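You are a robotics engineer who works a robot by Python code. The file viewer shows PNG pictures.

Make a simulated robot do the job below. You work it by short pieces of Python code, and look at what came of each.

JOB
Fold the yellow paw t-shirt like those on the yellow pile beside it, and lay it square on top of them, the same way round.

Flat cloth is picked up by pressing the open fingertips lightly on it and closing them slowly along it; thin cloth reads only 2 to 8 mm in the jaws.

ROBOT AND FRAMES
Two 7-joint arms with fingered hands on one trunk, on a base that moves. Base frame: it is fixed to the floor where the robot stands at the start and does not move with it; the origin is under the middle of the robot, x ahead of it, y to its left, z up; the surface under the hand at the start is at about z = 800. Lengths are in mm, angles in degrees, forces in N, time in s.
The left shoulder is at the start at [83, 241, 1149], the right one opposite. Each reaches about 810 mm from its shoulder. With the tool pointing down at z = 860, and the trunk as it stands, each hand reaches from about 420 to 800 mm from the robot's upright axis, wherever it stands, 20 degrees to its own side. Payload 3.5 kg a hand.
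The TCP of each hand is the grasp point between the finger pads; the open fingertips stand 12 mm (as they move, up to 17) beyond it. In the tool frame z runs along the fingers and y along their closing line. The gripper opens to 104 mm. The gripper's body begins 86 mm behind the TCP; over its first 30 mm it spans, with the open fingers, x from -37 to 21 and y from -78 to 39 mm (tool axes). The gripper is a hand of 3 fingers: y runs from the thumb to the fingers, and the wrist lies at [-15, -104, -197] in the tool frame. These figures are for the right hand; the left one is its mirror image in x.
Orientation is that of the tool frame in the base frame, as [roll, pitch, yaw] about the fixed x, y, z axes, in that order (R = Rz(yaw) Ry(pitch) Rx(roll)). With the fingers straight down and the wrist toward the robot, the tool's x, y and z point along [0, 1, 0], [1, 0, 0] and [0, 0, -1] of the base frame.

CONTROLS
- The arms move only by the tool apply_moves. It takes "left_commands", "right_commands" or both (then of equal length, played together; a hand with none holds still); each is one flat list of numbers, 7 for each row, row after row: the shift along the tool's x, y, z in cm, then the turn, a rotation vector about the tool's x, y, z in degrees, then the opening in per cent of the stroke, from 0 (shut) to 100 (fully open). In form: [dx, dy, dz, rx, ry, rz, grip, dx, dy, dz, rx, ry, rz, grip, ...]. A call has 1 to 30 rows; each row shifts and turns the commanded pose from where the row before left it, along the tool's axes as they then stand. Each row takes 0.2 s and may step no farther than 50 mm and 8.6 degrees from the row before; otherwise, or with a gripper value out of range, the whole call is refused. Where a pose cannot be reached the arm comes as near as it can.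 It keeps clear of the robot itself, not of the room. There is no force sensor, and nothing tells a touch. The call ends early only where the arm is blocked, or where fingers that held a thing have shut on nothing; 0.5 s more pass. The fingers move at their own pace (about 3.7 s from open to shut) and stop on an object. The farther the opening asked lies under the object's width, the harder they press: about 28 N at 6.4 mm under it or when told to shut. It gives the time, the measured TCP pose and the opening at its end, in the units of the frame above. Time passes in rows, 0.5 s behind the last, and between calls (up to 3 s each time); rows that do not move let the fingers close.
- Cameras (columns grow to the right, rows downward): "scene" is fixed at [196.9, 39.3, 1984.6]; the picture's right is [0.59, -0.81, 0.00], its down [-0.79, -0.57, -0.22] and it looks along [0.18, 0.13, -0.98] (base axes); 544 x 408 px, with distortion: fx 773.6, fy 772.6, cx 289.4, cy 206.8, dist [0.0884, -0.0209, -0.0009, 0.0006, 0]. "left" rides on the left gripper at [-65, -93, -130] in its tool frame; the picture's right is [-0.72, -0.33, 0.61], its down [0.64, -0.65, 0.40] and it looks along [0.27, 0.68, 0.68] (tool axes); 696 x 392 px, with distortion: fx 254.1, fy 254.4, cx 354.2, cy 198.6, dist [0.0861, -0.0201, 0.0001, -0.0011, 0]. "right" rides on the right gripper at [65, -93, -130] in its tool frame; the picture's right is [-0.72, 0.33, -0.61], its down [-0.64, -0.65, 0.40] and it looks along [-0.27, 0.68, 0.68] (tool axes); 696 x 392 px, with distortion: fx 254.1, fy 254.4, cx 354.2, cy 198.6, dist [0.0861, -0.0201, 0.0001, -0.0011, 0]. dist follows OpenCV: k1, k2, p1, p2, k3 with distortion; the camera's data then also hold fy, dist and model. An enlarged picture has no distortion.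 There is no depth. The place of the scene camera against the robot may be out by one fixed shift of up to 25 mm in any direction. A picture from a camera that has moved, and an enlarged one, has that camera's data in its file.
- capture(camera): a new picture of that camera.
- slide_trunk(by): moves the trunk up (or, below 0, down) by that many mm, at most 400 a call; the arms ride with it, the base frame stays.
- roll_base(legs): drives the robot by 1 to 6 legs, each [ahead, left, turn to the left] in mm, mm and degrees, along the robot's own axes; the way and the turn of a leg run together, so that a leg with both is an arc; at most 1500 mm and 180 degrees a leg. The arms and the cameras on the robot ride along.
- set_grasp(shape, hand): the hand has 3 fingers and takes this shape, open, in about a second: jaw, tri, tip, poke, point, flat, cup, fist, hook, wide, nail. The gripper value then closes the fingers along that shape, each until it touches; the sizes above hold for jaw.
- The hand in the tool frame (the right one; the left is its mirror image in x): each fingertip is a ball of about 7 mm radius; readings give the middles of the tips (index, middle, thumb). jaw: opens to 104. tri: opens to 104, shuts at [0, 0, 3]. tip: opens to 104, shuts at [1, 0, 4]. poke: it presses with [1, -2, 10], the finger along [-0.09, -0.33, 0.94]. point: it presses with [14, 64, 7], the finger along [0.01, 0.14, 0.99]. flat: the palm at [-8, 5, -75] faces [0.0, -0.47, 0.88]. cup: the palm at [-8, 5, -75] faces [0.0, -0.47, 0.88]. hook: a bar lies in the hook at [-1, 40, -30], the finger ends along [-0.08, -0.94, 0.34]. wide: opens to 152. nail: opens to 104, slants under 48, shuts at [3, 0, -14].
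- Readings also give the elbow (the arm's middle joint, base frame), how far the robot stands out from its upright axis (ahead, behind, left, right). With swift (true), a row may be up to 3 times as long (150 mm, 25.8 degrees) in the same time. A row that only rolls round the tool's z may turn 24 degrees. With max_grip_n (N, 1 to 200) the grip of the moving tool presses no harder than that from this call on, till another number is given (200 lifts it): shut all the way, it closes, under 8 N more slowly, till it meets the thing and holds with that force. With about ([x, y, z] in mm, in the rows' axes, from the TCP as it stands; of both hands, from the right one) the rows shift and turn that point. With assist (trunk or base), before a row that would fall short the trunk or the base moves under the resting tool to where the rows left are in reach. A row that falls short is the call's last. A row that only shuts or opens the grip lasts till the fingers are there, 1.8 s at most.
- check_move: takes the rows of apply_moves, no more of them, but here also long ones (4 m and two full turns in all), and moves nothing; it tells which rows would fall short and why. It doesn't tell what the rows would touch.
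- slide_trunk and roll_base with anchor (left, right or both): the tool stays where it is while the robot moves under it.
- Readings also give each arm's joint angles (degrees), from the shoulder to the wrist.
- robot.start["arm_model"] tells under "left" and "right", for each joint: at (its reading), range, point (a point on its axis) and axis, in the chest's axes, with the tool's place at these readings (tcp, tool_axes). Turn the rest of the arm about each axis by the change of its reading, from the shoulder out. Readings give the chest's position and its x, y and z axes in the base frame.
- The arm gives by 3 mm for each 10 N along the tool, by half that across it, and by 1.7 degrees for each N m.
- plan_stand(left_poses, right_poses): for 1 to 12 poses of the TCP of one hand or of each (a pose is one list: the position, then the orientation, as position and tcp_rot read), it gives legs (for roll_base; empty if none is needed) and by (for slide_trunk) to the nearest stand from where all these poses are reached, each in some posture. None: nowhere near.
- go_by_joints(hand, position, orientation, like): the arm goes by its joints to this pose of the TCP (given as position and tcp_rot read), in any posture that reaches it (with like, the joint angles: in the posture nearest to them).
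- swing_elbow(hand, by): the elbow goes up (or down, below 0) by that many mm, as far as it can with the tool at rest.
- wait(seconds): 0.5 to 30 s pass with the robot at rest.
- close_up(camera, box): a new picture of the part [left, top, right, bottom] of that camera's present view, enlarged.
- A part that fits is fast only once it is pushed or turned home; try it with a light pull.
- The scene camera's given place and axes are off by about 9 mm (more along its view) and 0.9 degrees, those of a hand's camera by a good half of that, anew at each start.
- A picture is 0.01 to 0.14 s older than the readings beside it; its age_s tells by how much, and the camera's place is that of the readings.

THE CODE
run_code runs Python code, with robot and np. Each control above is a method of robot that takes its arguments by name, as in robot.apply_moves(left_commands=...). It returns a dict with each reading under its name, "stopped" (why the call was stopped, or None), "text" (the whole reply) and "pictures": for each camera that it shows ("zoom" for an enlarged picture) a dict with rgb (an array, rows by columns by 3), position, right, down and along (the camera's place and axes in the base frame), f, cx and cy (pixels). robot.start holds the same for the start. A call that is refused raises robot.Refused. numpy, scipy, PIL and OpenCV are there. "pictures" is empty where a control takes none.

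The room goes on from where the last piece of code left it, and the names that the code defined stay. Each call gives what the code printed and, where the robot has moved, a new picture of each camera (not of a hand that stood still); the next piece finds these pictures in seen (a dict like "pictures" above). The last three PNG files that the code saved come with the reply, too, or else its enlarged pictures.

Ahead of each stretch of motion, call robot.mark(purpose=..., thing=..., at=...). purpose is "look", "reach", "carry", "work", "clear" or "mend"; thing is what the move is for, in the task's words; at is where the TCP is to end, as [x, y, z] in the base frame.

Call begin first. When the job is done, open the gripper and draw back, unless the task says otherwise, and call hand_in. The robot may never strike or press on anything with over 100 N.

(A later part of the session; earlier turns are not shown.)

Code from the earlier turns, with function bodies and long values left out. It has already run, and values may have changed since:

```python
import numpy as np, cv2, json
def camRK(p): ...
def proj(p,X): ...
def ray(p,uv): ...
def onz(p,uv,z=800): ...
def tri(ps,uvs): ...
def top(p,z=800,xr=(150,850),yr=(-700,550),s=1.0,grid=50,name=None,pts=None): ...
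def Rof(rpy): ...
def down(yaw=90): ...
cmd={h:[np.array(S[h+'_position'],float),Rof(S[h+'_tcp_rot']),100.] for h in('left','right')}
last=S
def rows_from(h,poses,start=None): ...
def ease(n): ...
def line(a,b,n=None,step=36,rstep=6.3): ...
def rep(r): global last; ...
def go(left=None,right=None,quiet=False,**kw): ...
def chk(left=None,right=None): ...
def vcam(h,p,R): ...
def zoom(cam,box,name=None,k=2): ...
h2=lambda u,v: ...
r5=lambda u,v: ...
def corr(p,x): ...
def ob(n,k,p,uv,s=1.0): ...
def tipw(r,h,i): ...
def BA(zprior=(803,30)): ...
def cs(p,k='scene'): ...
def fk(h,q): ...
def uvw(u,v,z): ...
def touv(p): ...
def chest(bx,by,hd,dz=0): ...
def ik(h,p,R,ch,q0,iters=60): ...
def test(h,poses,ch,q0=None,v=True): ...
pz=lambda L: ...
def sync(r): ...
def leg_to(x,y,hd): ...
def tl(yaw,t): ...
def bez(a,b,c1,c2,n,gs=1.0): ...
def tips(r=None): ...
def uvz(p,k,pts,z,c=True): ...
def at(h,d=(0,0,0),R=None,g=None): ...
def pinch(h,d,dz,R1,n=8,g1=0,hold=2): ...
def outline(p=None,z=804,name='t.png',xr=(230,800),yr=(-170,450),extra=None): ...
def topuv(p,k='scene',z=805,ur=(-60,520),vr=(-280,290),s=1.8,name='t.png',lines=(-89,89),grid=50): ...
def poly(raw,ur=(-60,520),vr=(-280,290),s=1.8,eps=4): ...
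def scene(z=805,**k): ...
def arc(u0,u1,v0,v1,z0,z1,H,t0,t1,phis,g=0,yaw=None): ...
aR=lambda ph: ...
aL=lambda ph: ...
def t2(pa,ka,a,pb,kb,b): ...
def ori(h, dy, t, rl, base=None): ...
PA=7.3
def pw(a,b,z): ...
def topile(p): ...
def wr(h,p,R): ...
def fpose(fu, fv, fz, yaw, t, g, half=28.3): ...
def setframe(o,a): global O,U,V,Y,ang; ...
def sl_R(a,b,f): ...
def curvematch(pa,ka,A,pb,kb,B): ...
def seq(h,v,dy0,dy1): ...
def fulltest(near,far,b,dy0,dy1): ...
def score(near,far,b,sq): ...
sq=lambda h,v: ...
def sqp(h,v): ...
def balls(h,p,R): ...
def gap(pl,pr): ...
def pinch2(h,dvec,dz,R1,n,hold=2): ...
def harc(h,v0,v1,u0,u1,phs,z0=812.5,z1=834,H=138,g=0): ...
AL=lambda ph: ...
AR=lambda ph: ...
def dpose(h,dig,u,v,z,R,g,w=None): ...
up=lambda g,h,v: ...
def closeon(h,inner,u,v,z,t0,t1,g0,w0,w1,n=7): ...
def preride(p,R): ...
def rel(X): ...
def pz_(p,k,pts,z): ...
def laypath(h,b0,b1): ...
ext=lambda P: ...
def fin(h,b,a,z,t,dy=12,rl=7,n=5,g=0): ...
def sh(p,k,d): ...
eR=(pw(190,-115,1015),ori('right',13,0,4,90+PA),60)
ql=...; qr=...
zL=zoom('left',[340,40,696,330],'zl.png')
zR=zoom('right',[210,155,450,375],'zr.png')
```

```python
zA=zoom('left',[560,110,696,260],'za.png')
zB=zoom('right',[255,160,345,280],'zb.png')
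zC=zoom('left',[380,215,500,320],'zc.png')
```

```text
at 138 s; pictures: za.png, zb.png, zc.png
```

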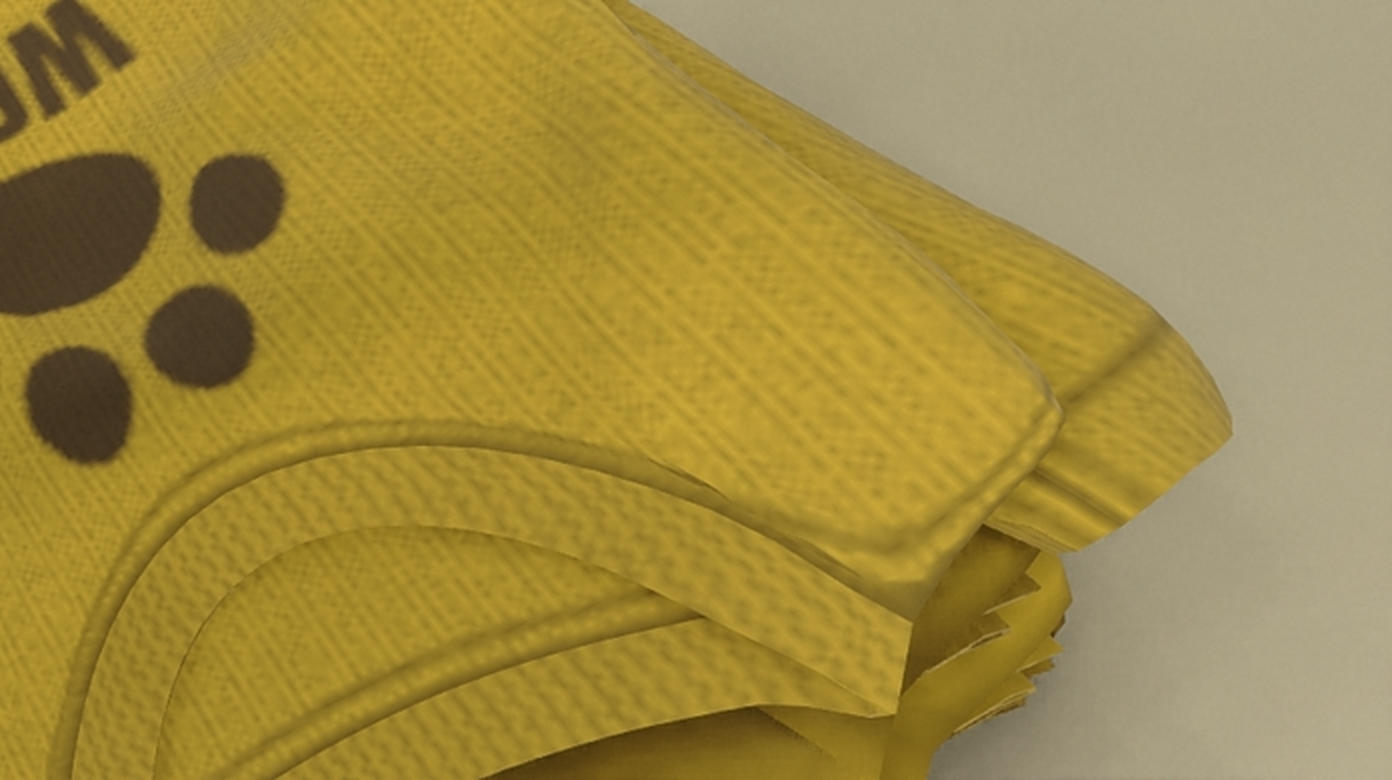

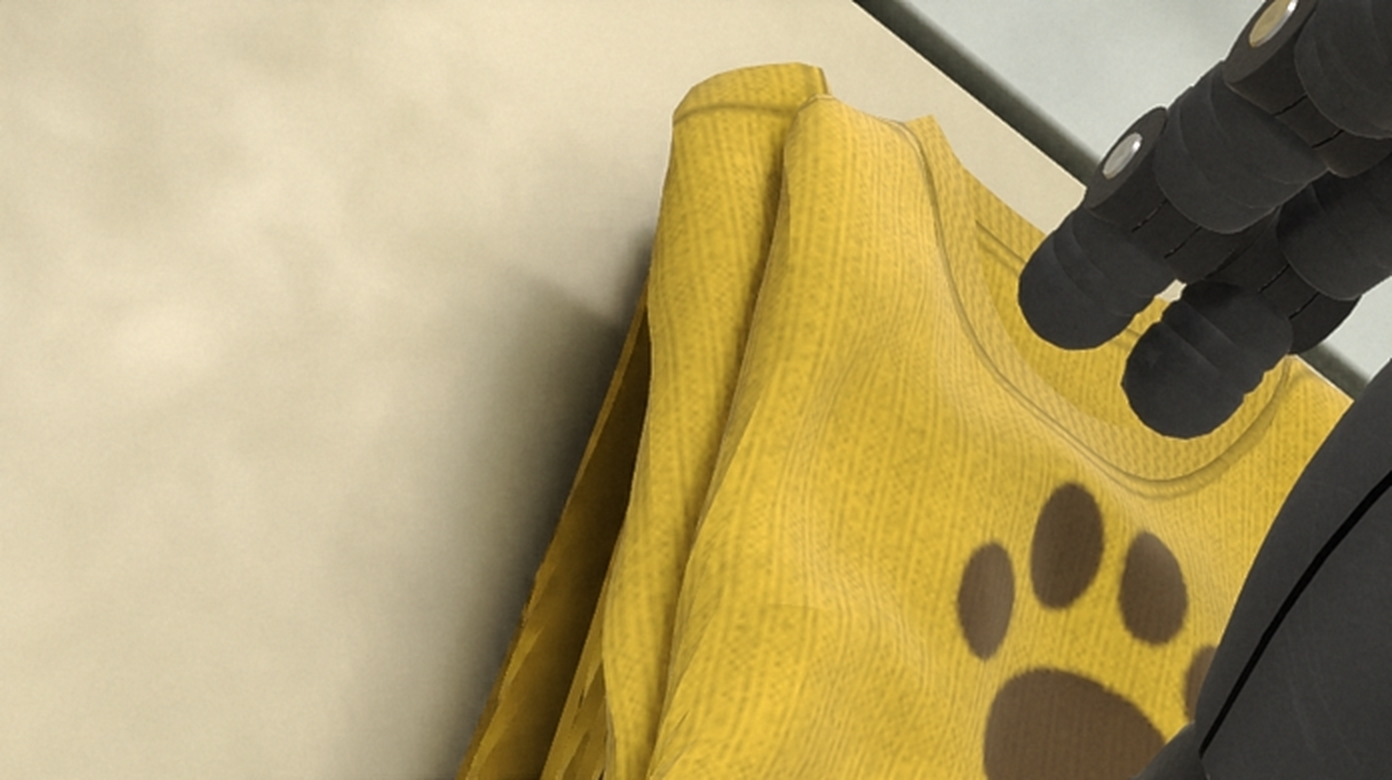

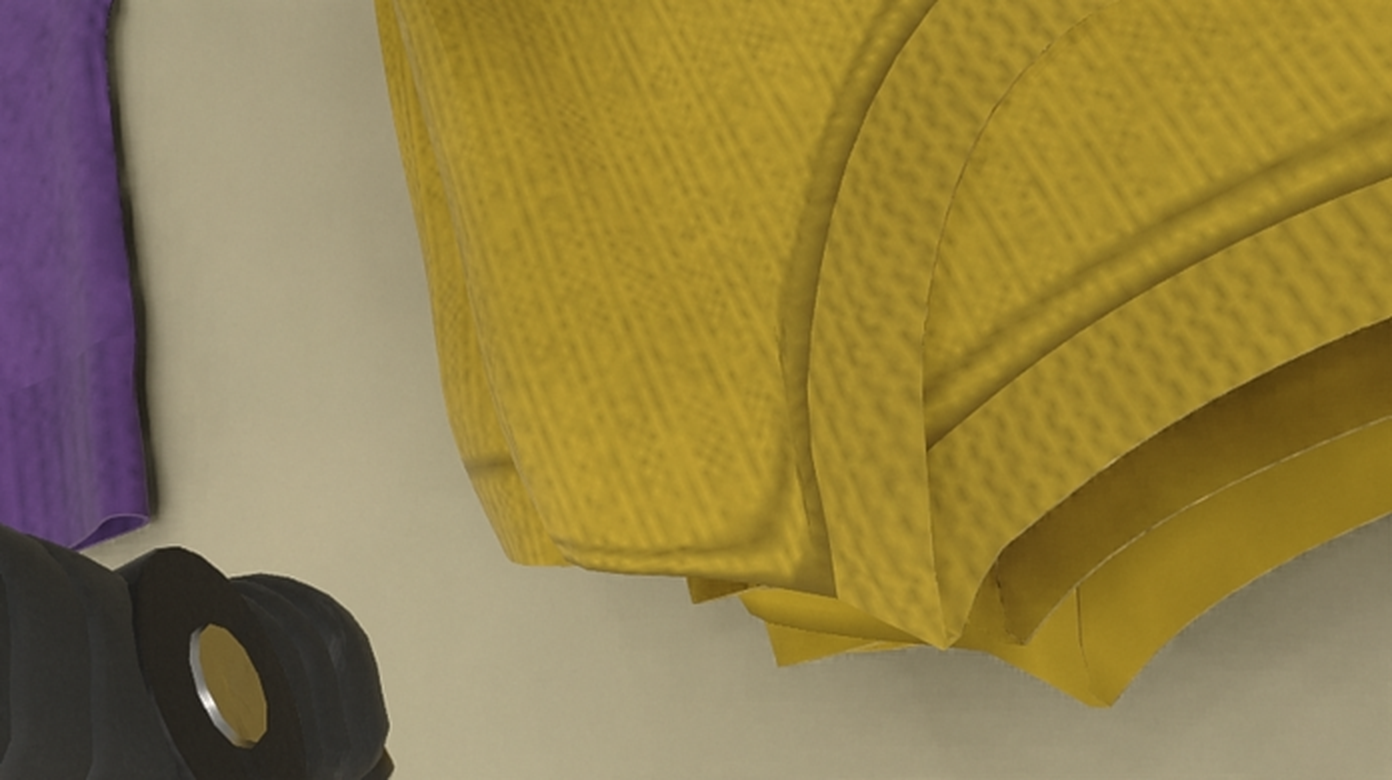

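```python
for nm,a,b in (('seam end',(1160,315),(676,120)),('inner',(1070,550),(822,70)),('shoulder',(1060,408),(822,97))):
    print(nm,t2(zA,'left',a,zB,'right',b))
G=42; half=G*1.04/2+7
def offs(h):
    return {'index':np.array([-6 if h=='left' else 6,half,3.5]),'middle':np.array([11 if h=='left' else -11,half,4]),'thumb':np.array([0,-half,3])}
def show(h,R):
    for k,o in offs(h).items():
        d=R.apply(o); print('  ',k,(topile(pw(0,0,0)+d)[0]).round(1),d[2].round(1))
RL=ori('left',6,0,-10,90+PA); RR=ori('right',-9,0,12,90+PA)
show('left',RL); show('right',RR)
def tp(h,R,a,b,z):
    o=offs(h); m=(o['thumb']+o['index' if h=='left' else 'middle'])/2
    return (pw(a,b,z)-R.apply(m),R,G)
sL=tp('left',RL,68,128,857); sR=tp('right',RR,68,-132,853)
inL=[tp('left',RL,68,b,z) for b,z in ((121,857),(113,859),(106,863),(100,868),(95,872),(92,874),(91,874.5))]
inR=[tp('right',RR,68,-b,z) for b,z in ((124,853),(115,856),(107,861),(100,867),(95,871),(92,873.5),(91,874))]
aL=bez(cmd['left'],sL,pw(45,110,1000),pw(68,150,900),9); aR=bez(cmd['right'],sR,pw(130,-140,1000),pw(70,-165,900),9)
for p,q in zip(aL+inL,aR+inR): print(topile(p[0]).round(),p[0][2].round(),topile(q[0]).round(),q[0][2].round(),round(p[2]))
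r_=chk(aL+inL,aR+inR); print(gap(aL+inL,aR+inR))
```

```text
seam end ([43.0, -113.6, 863.3], np.float64(0.2))
inner ([15.7, -87.3, 871.5], np.float64(2.2))
shoulder ([31.1, -92.5, 882.6], np.float64(0.6))
   index [29.4 -3.5] -2.4
   middle [27.6 13.1] -5.8
   thumb [-28.6  -3.5] -3.0
   index [-27.7  -9.6] -4.7
   middle [-30.3   6.9] -1.6
   thumb [28.4  5.1] -2.9
[[26. 71.]] 1014.0 [[ 176. -121.]] 1010.0 58
[[33. 86.]] 1002.0 [[ 158. -128.]] 1000.0 56
[[ 41. 100.]] 985.0 [[ 139. -136.]] 984.0 54
[[ 48. 113.]] 964.0 [[ 120. -142.]] 963.0 52
[[ 55. 124.]] 940.0 [[ 102. -147.]] 939.0 50
[[ 61. 132.]] 916.0 [[  88. -150.]] 914.0 48
[[ 65. 136.]] 893.0 [[  77. -149.]] 890.0 46
[[ 67. 135.]] 873.0 [[  71. -144.]] 869.0 44
[[ 68. 131.]] 860.0 [[  69. -138.]] 855.0 42
[[ 68. 124.]] 860.0 [[  69. -130.]] 855.0 42
[[ 68. 116.]] 862.0 [[  69. -121.]] 858.0 42
[[ 68. 109.]] 866.0 [[  69. -113.]] 863.0 42
[[ 68. 103.]] 871.0 [[  69. -106.]] 869.0 42
[[68. 98.]] 875.0 [[  69. -101.]] 873.0 42
[[68. 95.]] 877.0 [[ 69. -98.]] 876.0 42
[[68. 94.]] 877.0 [[ 69. -97.]] 876.0 42
every row is in reach
left fingertips at the last pose, as now bent (base frame): [[644.0, -324.0, 874.0], [661.0, -320.0, 871.0], [633.0, -247.0, 874.0]]
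right fingertips at the last pose, as now bent (base frame): [[437.0, -275.0, 871.0], [453.0, -271.0, 875.0], [465.0, -347.0, 873.0]]
[176, 179, 179, 186, 196, 205, 210, 208, 202, 189, 173, 160, 149, 140, 135, 134]
at 138 s; pictures: scene
```

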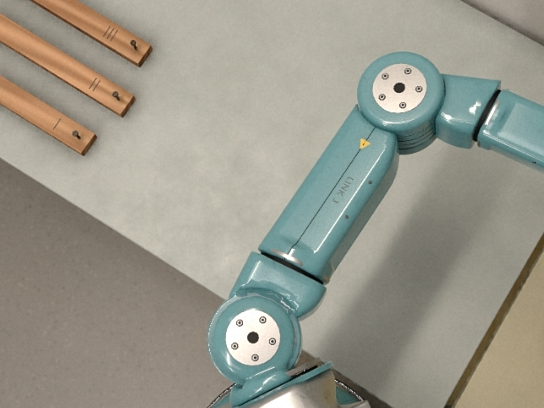

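```python
robot.mark(purpose='reach',thing='hem corners of the folded t-shirt',at=[float(x) for x in sR[0]])
r=go(aL,aR)
pre=dict(seen)
```

```text
t 140.4 stopped None
  left [679.1, -280.0, 859.3] [-179.9, 9.8, 13.2] w 43.9 err [ 0.1 -0.6 -0.4] q [84.5, 16.8, -72.1, 37.3, 99.1, -59.3, -34.7] elb [496.0, 19.0, 1080.0]
  right [412.2, -315.0, 854.8] [-179.9, 11.7, -163.7] w 43.7 err [ 0.4 -0.1 -0.5] q [74.5, 25.2, -71.6, 87.7, 101.1, -77.7, -83.6] elb [160.0, -533.0, 1036.0]
  base [23.2, -66.0, -29.1] chest [80.9, -96.3, 1153.5]
at 140 s; pictures: scene, right, left
```

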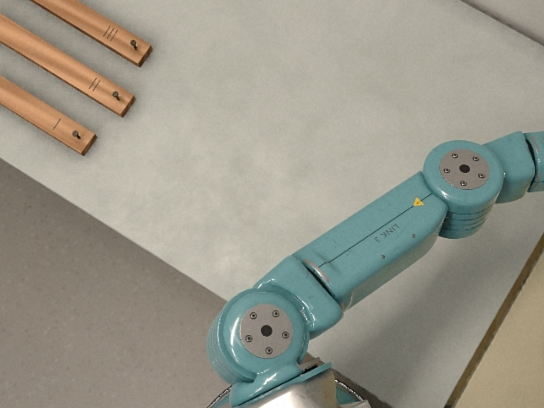

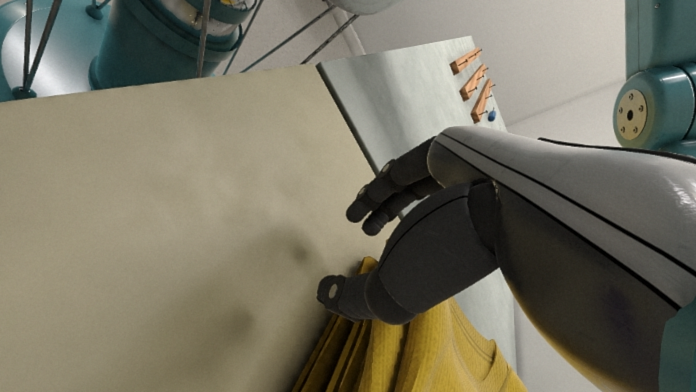

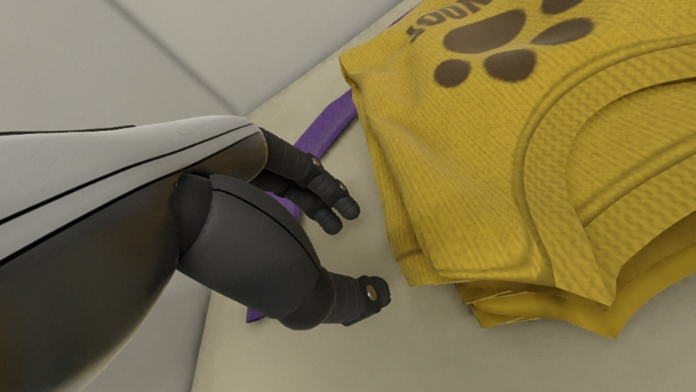

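```python
zD=zoom('left',[320,170,560,340],'zd.png')
zE=zoom('right',[280,170,520,392],'ze.png')
```

```text
at 140 s; pictures: zd.png, ze.png
```

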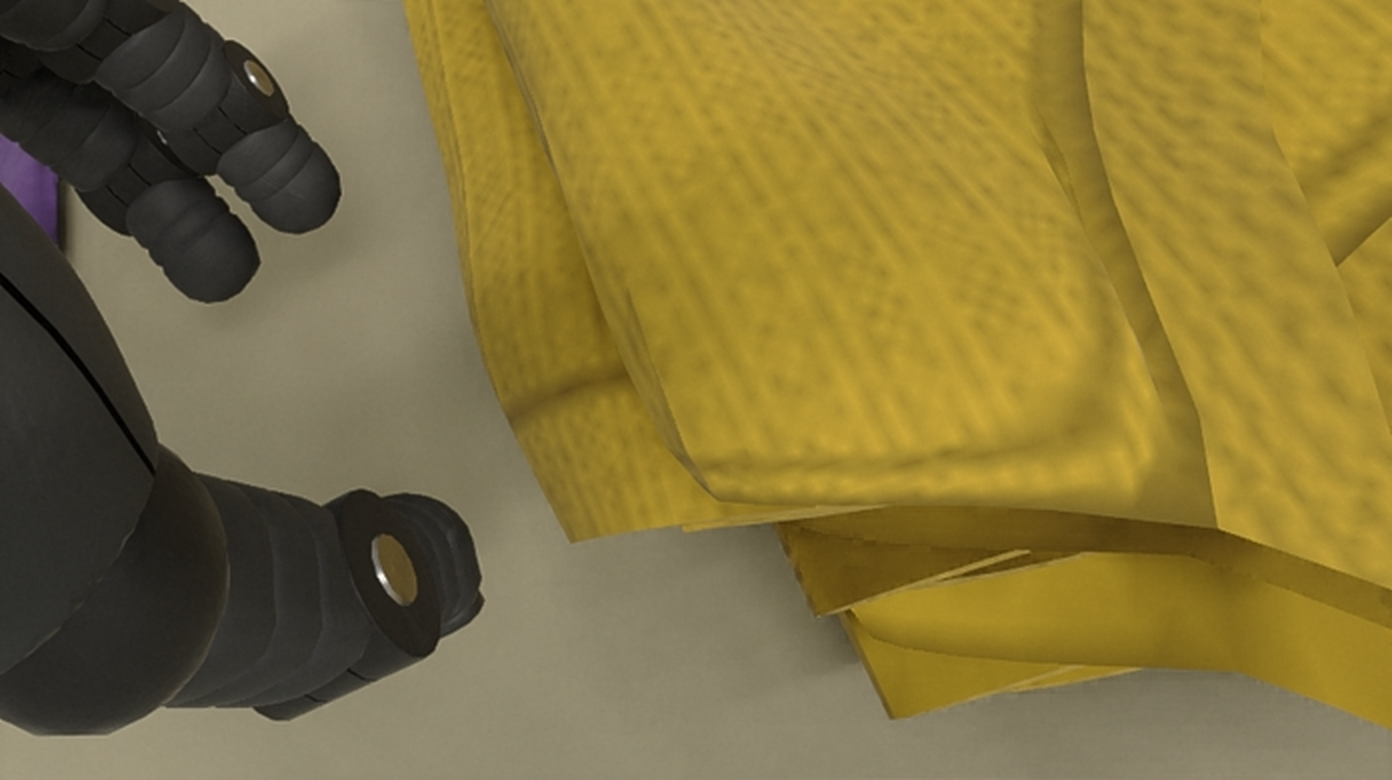

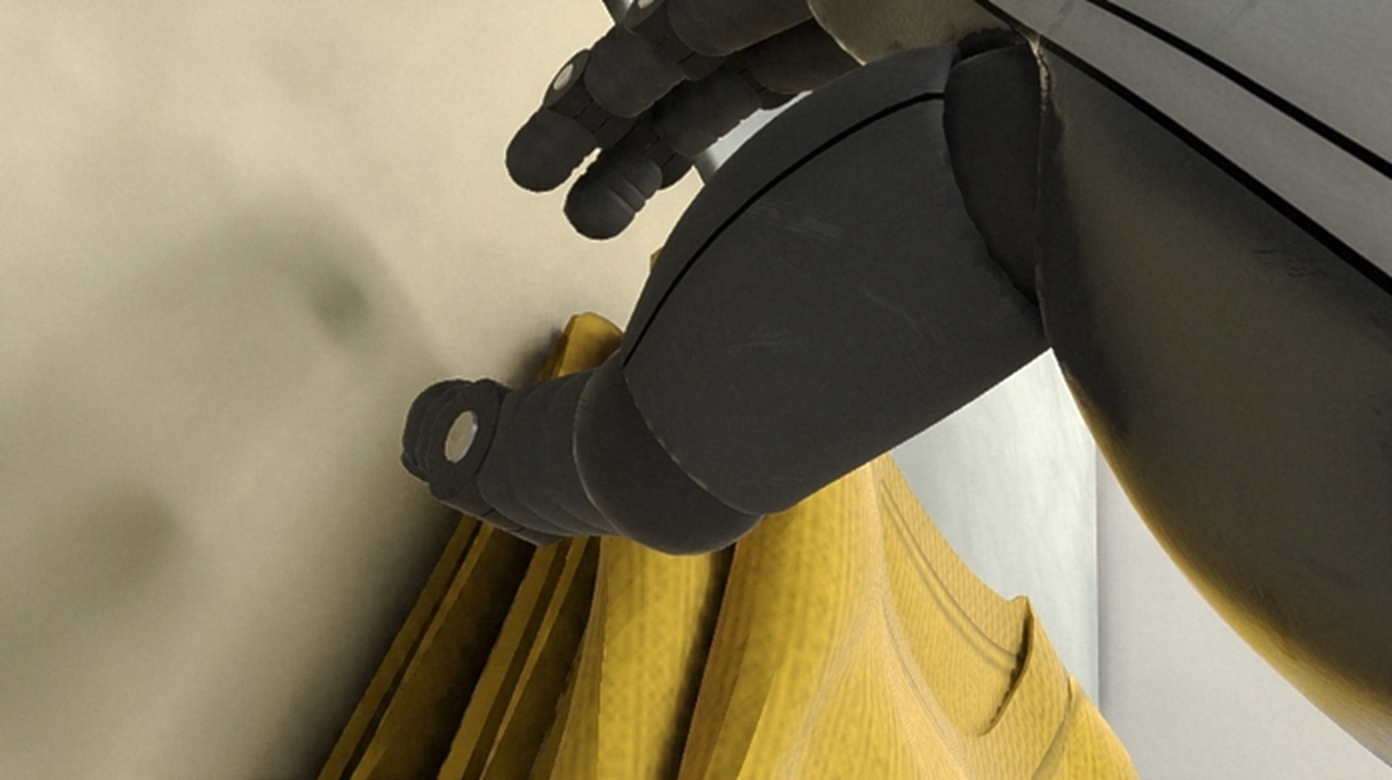

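```python
for nm,a,b in (('hem seam end',(465,467),(510,418)),('hem corner',(512,563),(572,542)),('shoulder',(565,560),(715,498)),('pile top corner',(692,602),(820,615)),('pile bottom',(778,666),(892,718))):
    print(nm,t2(zC,'left',a,zD,'left',b))
for h in('left','right'):
    print(h,[ (np.round(topile(tipw(last,h,i))[0],1).tolist(),round(float(tipw(last,h,i)[2]),1)) for i in range(3)])
```

```text
hem seam end ([43.6, 107.8, 871.2], np.float64(0.2))
hem corner ([29.7, 107.2, 867.4], np.float64(0.4))
shoulder ([22.4, 91.1, 883.4], np.float64(0.0))
pile top corner ([19.6, 89.9, 849.3], np.float64(0.3))
pile bottom ([12.2, 89.5, 827.2], np.float64(0.1))
left [([98.6, 128.1], 856.4), ([95.7, 145.0], 853.7), ([38.7, 127.1], 857.1)]
right [([41.7, -147.7], 849.7), ([39.3, -131.4], 853.5), ([98.5, -132.2], 852.3)]
at 140 s; pictures: none, as the robot has not moved
```

```python
robot.mark(purpose='work',thing='hem corners of the folded t-shirt',at=[float(x) for x in inR[-1][0]])
r=go(inL,inR)
pat=dict(seen)
```

```text
t 142.1 stopped None
  left [642.4, -285.0, 877.0] [-179.9, 9.7, 13.2] w 43.9 err [ 0.1 -0.9 -0.2] q [84.2, 24.0, -74.7, 57.6, 94.0, -57.0, -19.2] elb [505.0, 56.0, 1080.0]
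  right [452.3, -310.7, 875.9] [-179.9, 11.7, -163.8] w 43.9 err [-0.2 -1.  -0.4] q [78.4, 17.9, -70.3, 76.3, 102.2, -81.1, -86.2] elb [193.0, -509.0, 1050.0]
  base [23.2, -66.1, -29.1] chest [80.9, -96.3, 1153.5]
at 142 s; pictures: scene, right, left
```

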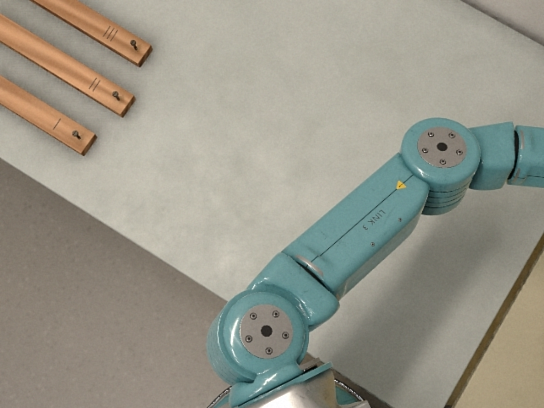

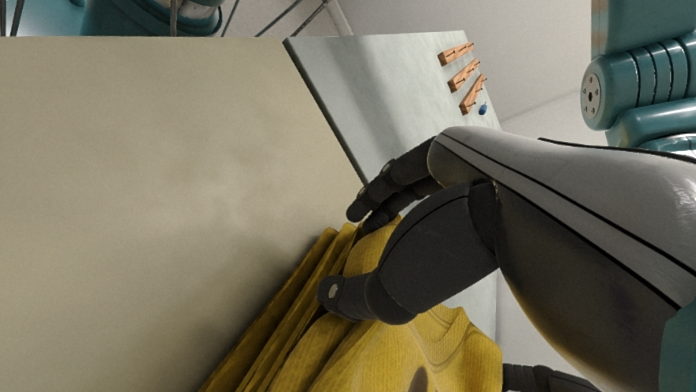

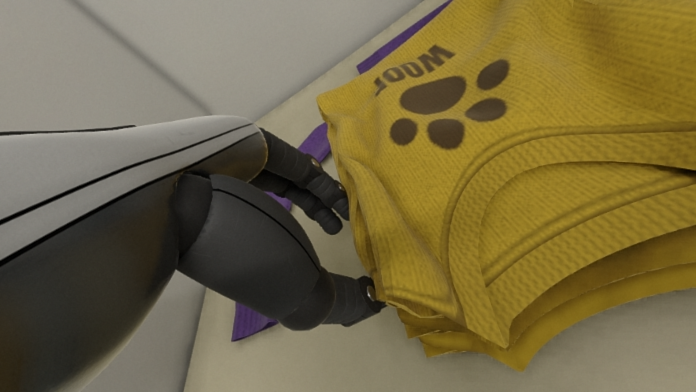

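```python
oL=[tp('left',RL,68,b,z) for b,z in ((94,873.5),(101,871),(111,870),(122,874))]
oR=[tp('right',RR,68,-b,z) for b,z in ((94,873),(101,870),(112,869),(124,873))]
eL=(pw(0,75,1030),ori('left',12,0,0,90+PA),100); eR=(pw(190,-150,1025),ori('right',8,0,6,90+PA),100)
bL=bez(oL[-1],eL,pw(68,160,910),pw(40,120,1020),10); bR=bez(oR[-1],eR,pw(70,-170,905),pw(130,-160,1010),10)
ql=oL+bL; qr=oR+bR
for p,q in zip(ql,qr): print(topile(p[0]).round(),p[0][2].round(),topile(q[0]).round(),q[0][2].round(),round(p[2]))
r_=chk(ql,qr); print(gap(ql,qr))
if 'short' not in r_['text']:
    robot.mark(purpose='clear',thing='folded yellow paw t-shirt',at=[float(x) for x in eR[0]])
    r=go(ql,qr)
```

```text
[[68. 97.]] 876.0 [[  69. -100.]] 875.0 42
[[ 68. 104.]] 874.0 [[  69. -107.]] 872.0 42
[[ 68. 114.]] 873.0 [[  69. -118.]] 871.0 42
[[ 68. 125.]] 877.0 [[  69. -130.]] 875.0 42
[[ 67. 133.]] 887.0 [[  71. -139.]] 885.0 48
[[ 65. 138.]] 903.0 [[  76. -148.]] 900.0 54
[[ 61. 138.]] 923.0 [[  85. -154.]] 919.0 59
[[ 55. 135.]] 945.0 [[  97. -158.]] 940.0 65
[[ 47. 128.]] 967.0 [[ 111. -159.]] 961.0 71
[[ 38. 119.]] 988.0 [[ 127. -158.]] 981.0 77
[[ 28. 108.]] 1005.0 [[ 145. -157.]] 998.0 83
[[18. 96.]] 1019.0 [[ 162. -155.]] 1012.0 88
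[[ 8. 84.]] 1027.0 [[ 178. -152.]] 1021.0 94
[[-0. 75.]] 1030.0 [[ 190. -150.]] 1025.0 100
every row is in reach
left fingertips at the last pose, as now bent (base frame): [[618.0, -250.0, 1026.0], [634.0, -244.0, 1026.0], [604.0, -192.0, 1027.0]]
right fingertips at the last pose, as now bent (base frame): [[410.0, -408.0, 1020.0], [427.0, -408.0, 1022.0], [415.0, -467.0, 1021.0]]
[139, 151, 169, 189, 202, 214, 221, 222, 221, 220, 221, 226, 231, 229]
t 149.9 stopped None
  left [614.2, -220.1, 1029.8] [-180.0, -0.1, 19.2] w 95.8 err [-0.2 -0.6 -0.2] q [101.7, 41.5, -77.9, 91.5, 86.0, -66.7, 8.9] elb [515.0, 144.0, 1163.0]
  right [415.7, -437.3, 1025.0] [179.9, 6.1, 179.1] w 98.1 err [ 0.3 -0.8  0. ] q [92.2, 32.9, -62.1, 77.9, 112.6, -95.0, -70.7] elb [147.0, -570.1, 1126.0]
  base [23.2, -66.1, -29.1] chest [81.0, -96.3, 1153.0]
at 150 s; pictures: scene, right, left
```

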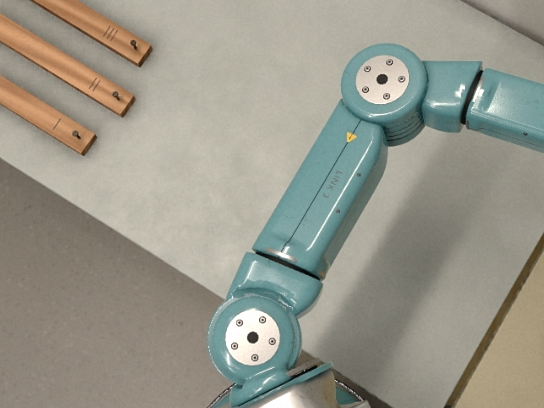

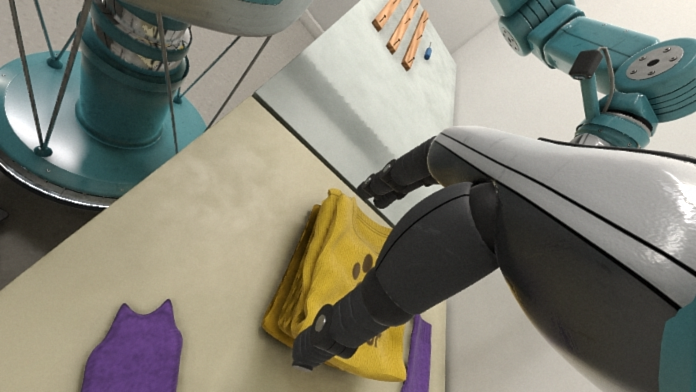

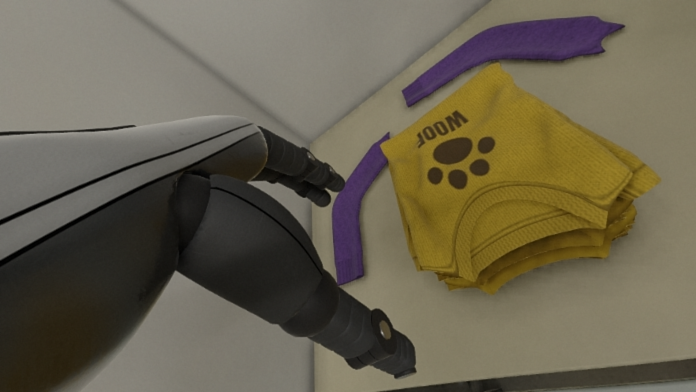

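```python
fin2=dict(seen)
zL2=zoom('left',[350,45,696,310],'zl.png')
zR2=zoom('right',[230,175,440,390],'zr.png')
topuv(zL2,'left',880,(-60,280),(-150,150),3,'t.png')
```

```text
at 153 s; pictures: zl.png, zr.png, t.png
```

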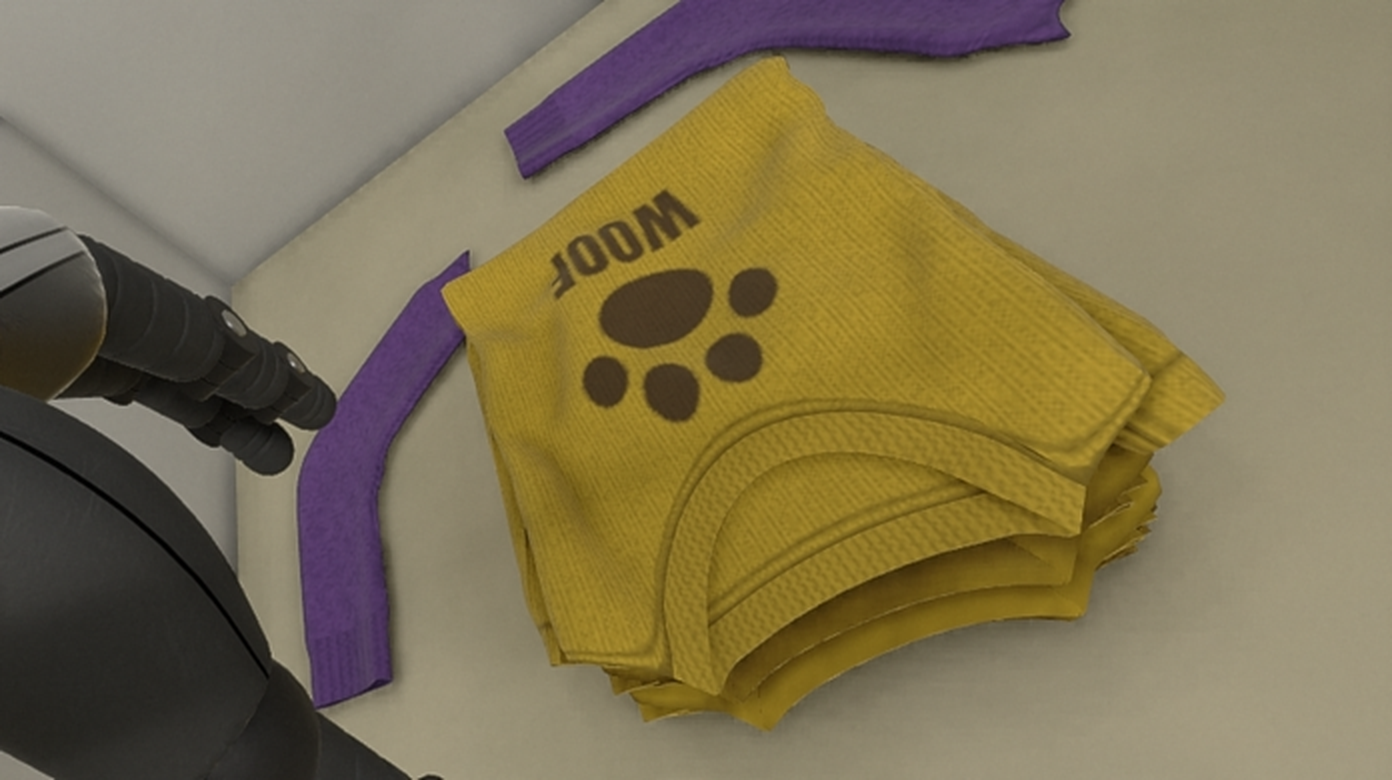

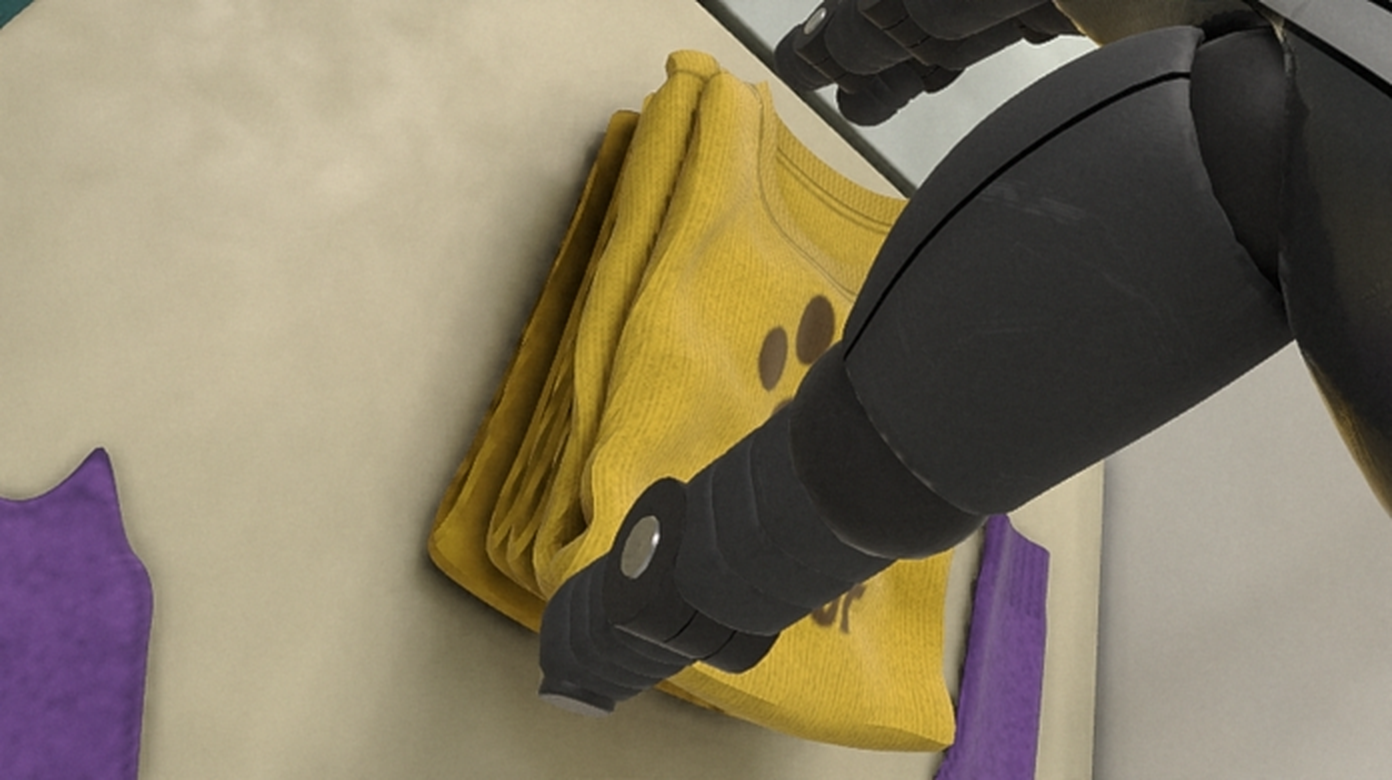

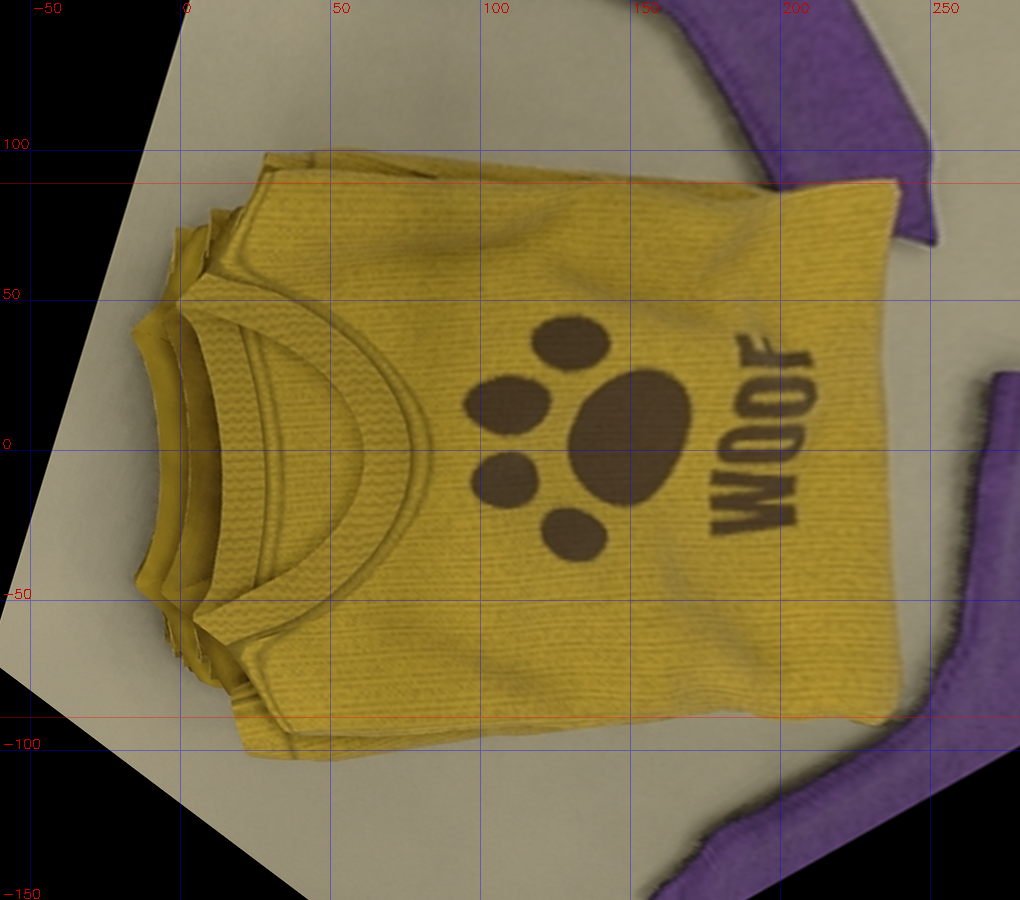

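```python
for nm,a,b in (('toe1',(753,292),(773,358)),('toe2',(734,358),(815,329)),('farfold',(443,290),(953,745)),('nearsh',(1148,378),(722,72)),('collar',(1084,487),(766,82)),('hemcorner',(1223,398),(680,52)),('seam',(1183,352),(668,73))):
    print(nm,t2(zL2,'left',a,zR2,'right',b))
print('pile bottom near fold corner',pz_(zR2,'right',[(428,548)],812),'collar tips',pz_(zL2,'left',[(1085,613),(768,730)],815))
print('far hem',pz_(zL2,'left',[(553,663),(525,580)],874))
```

```text
toe1 ([124.1, -27.5, 888.5], np.float64(0.1))
toe2 ([103.1, -9.7, 887.8], np.float64(0.1))
farfold ([217.6, 83.5, 897.5], np.float64(0.7))
nearsh ([31.3, -89.2, 891.4], np.float64(0.4))
collar ([13.6, -63.3, 885.0], np.float64(0.4))
hemcorner ([23.8, -102.2, 876.7], np.float64(0.2))
seam ([38.6, -104.2, 878.5], np.float64(0.4))
pile bottom near fold corner [[210.4, -90.1]] collar tips [[-1.0, -55.8], [-2.8, 49.7]]
far hem [[31.4, 100.5], [67.5, 100.3]]
at 153 s; pictures: none, as the robot has not moved
```

Request:
hand_in()

```text
Handed in.
```

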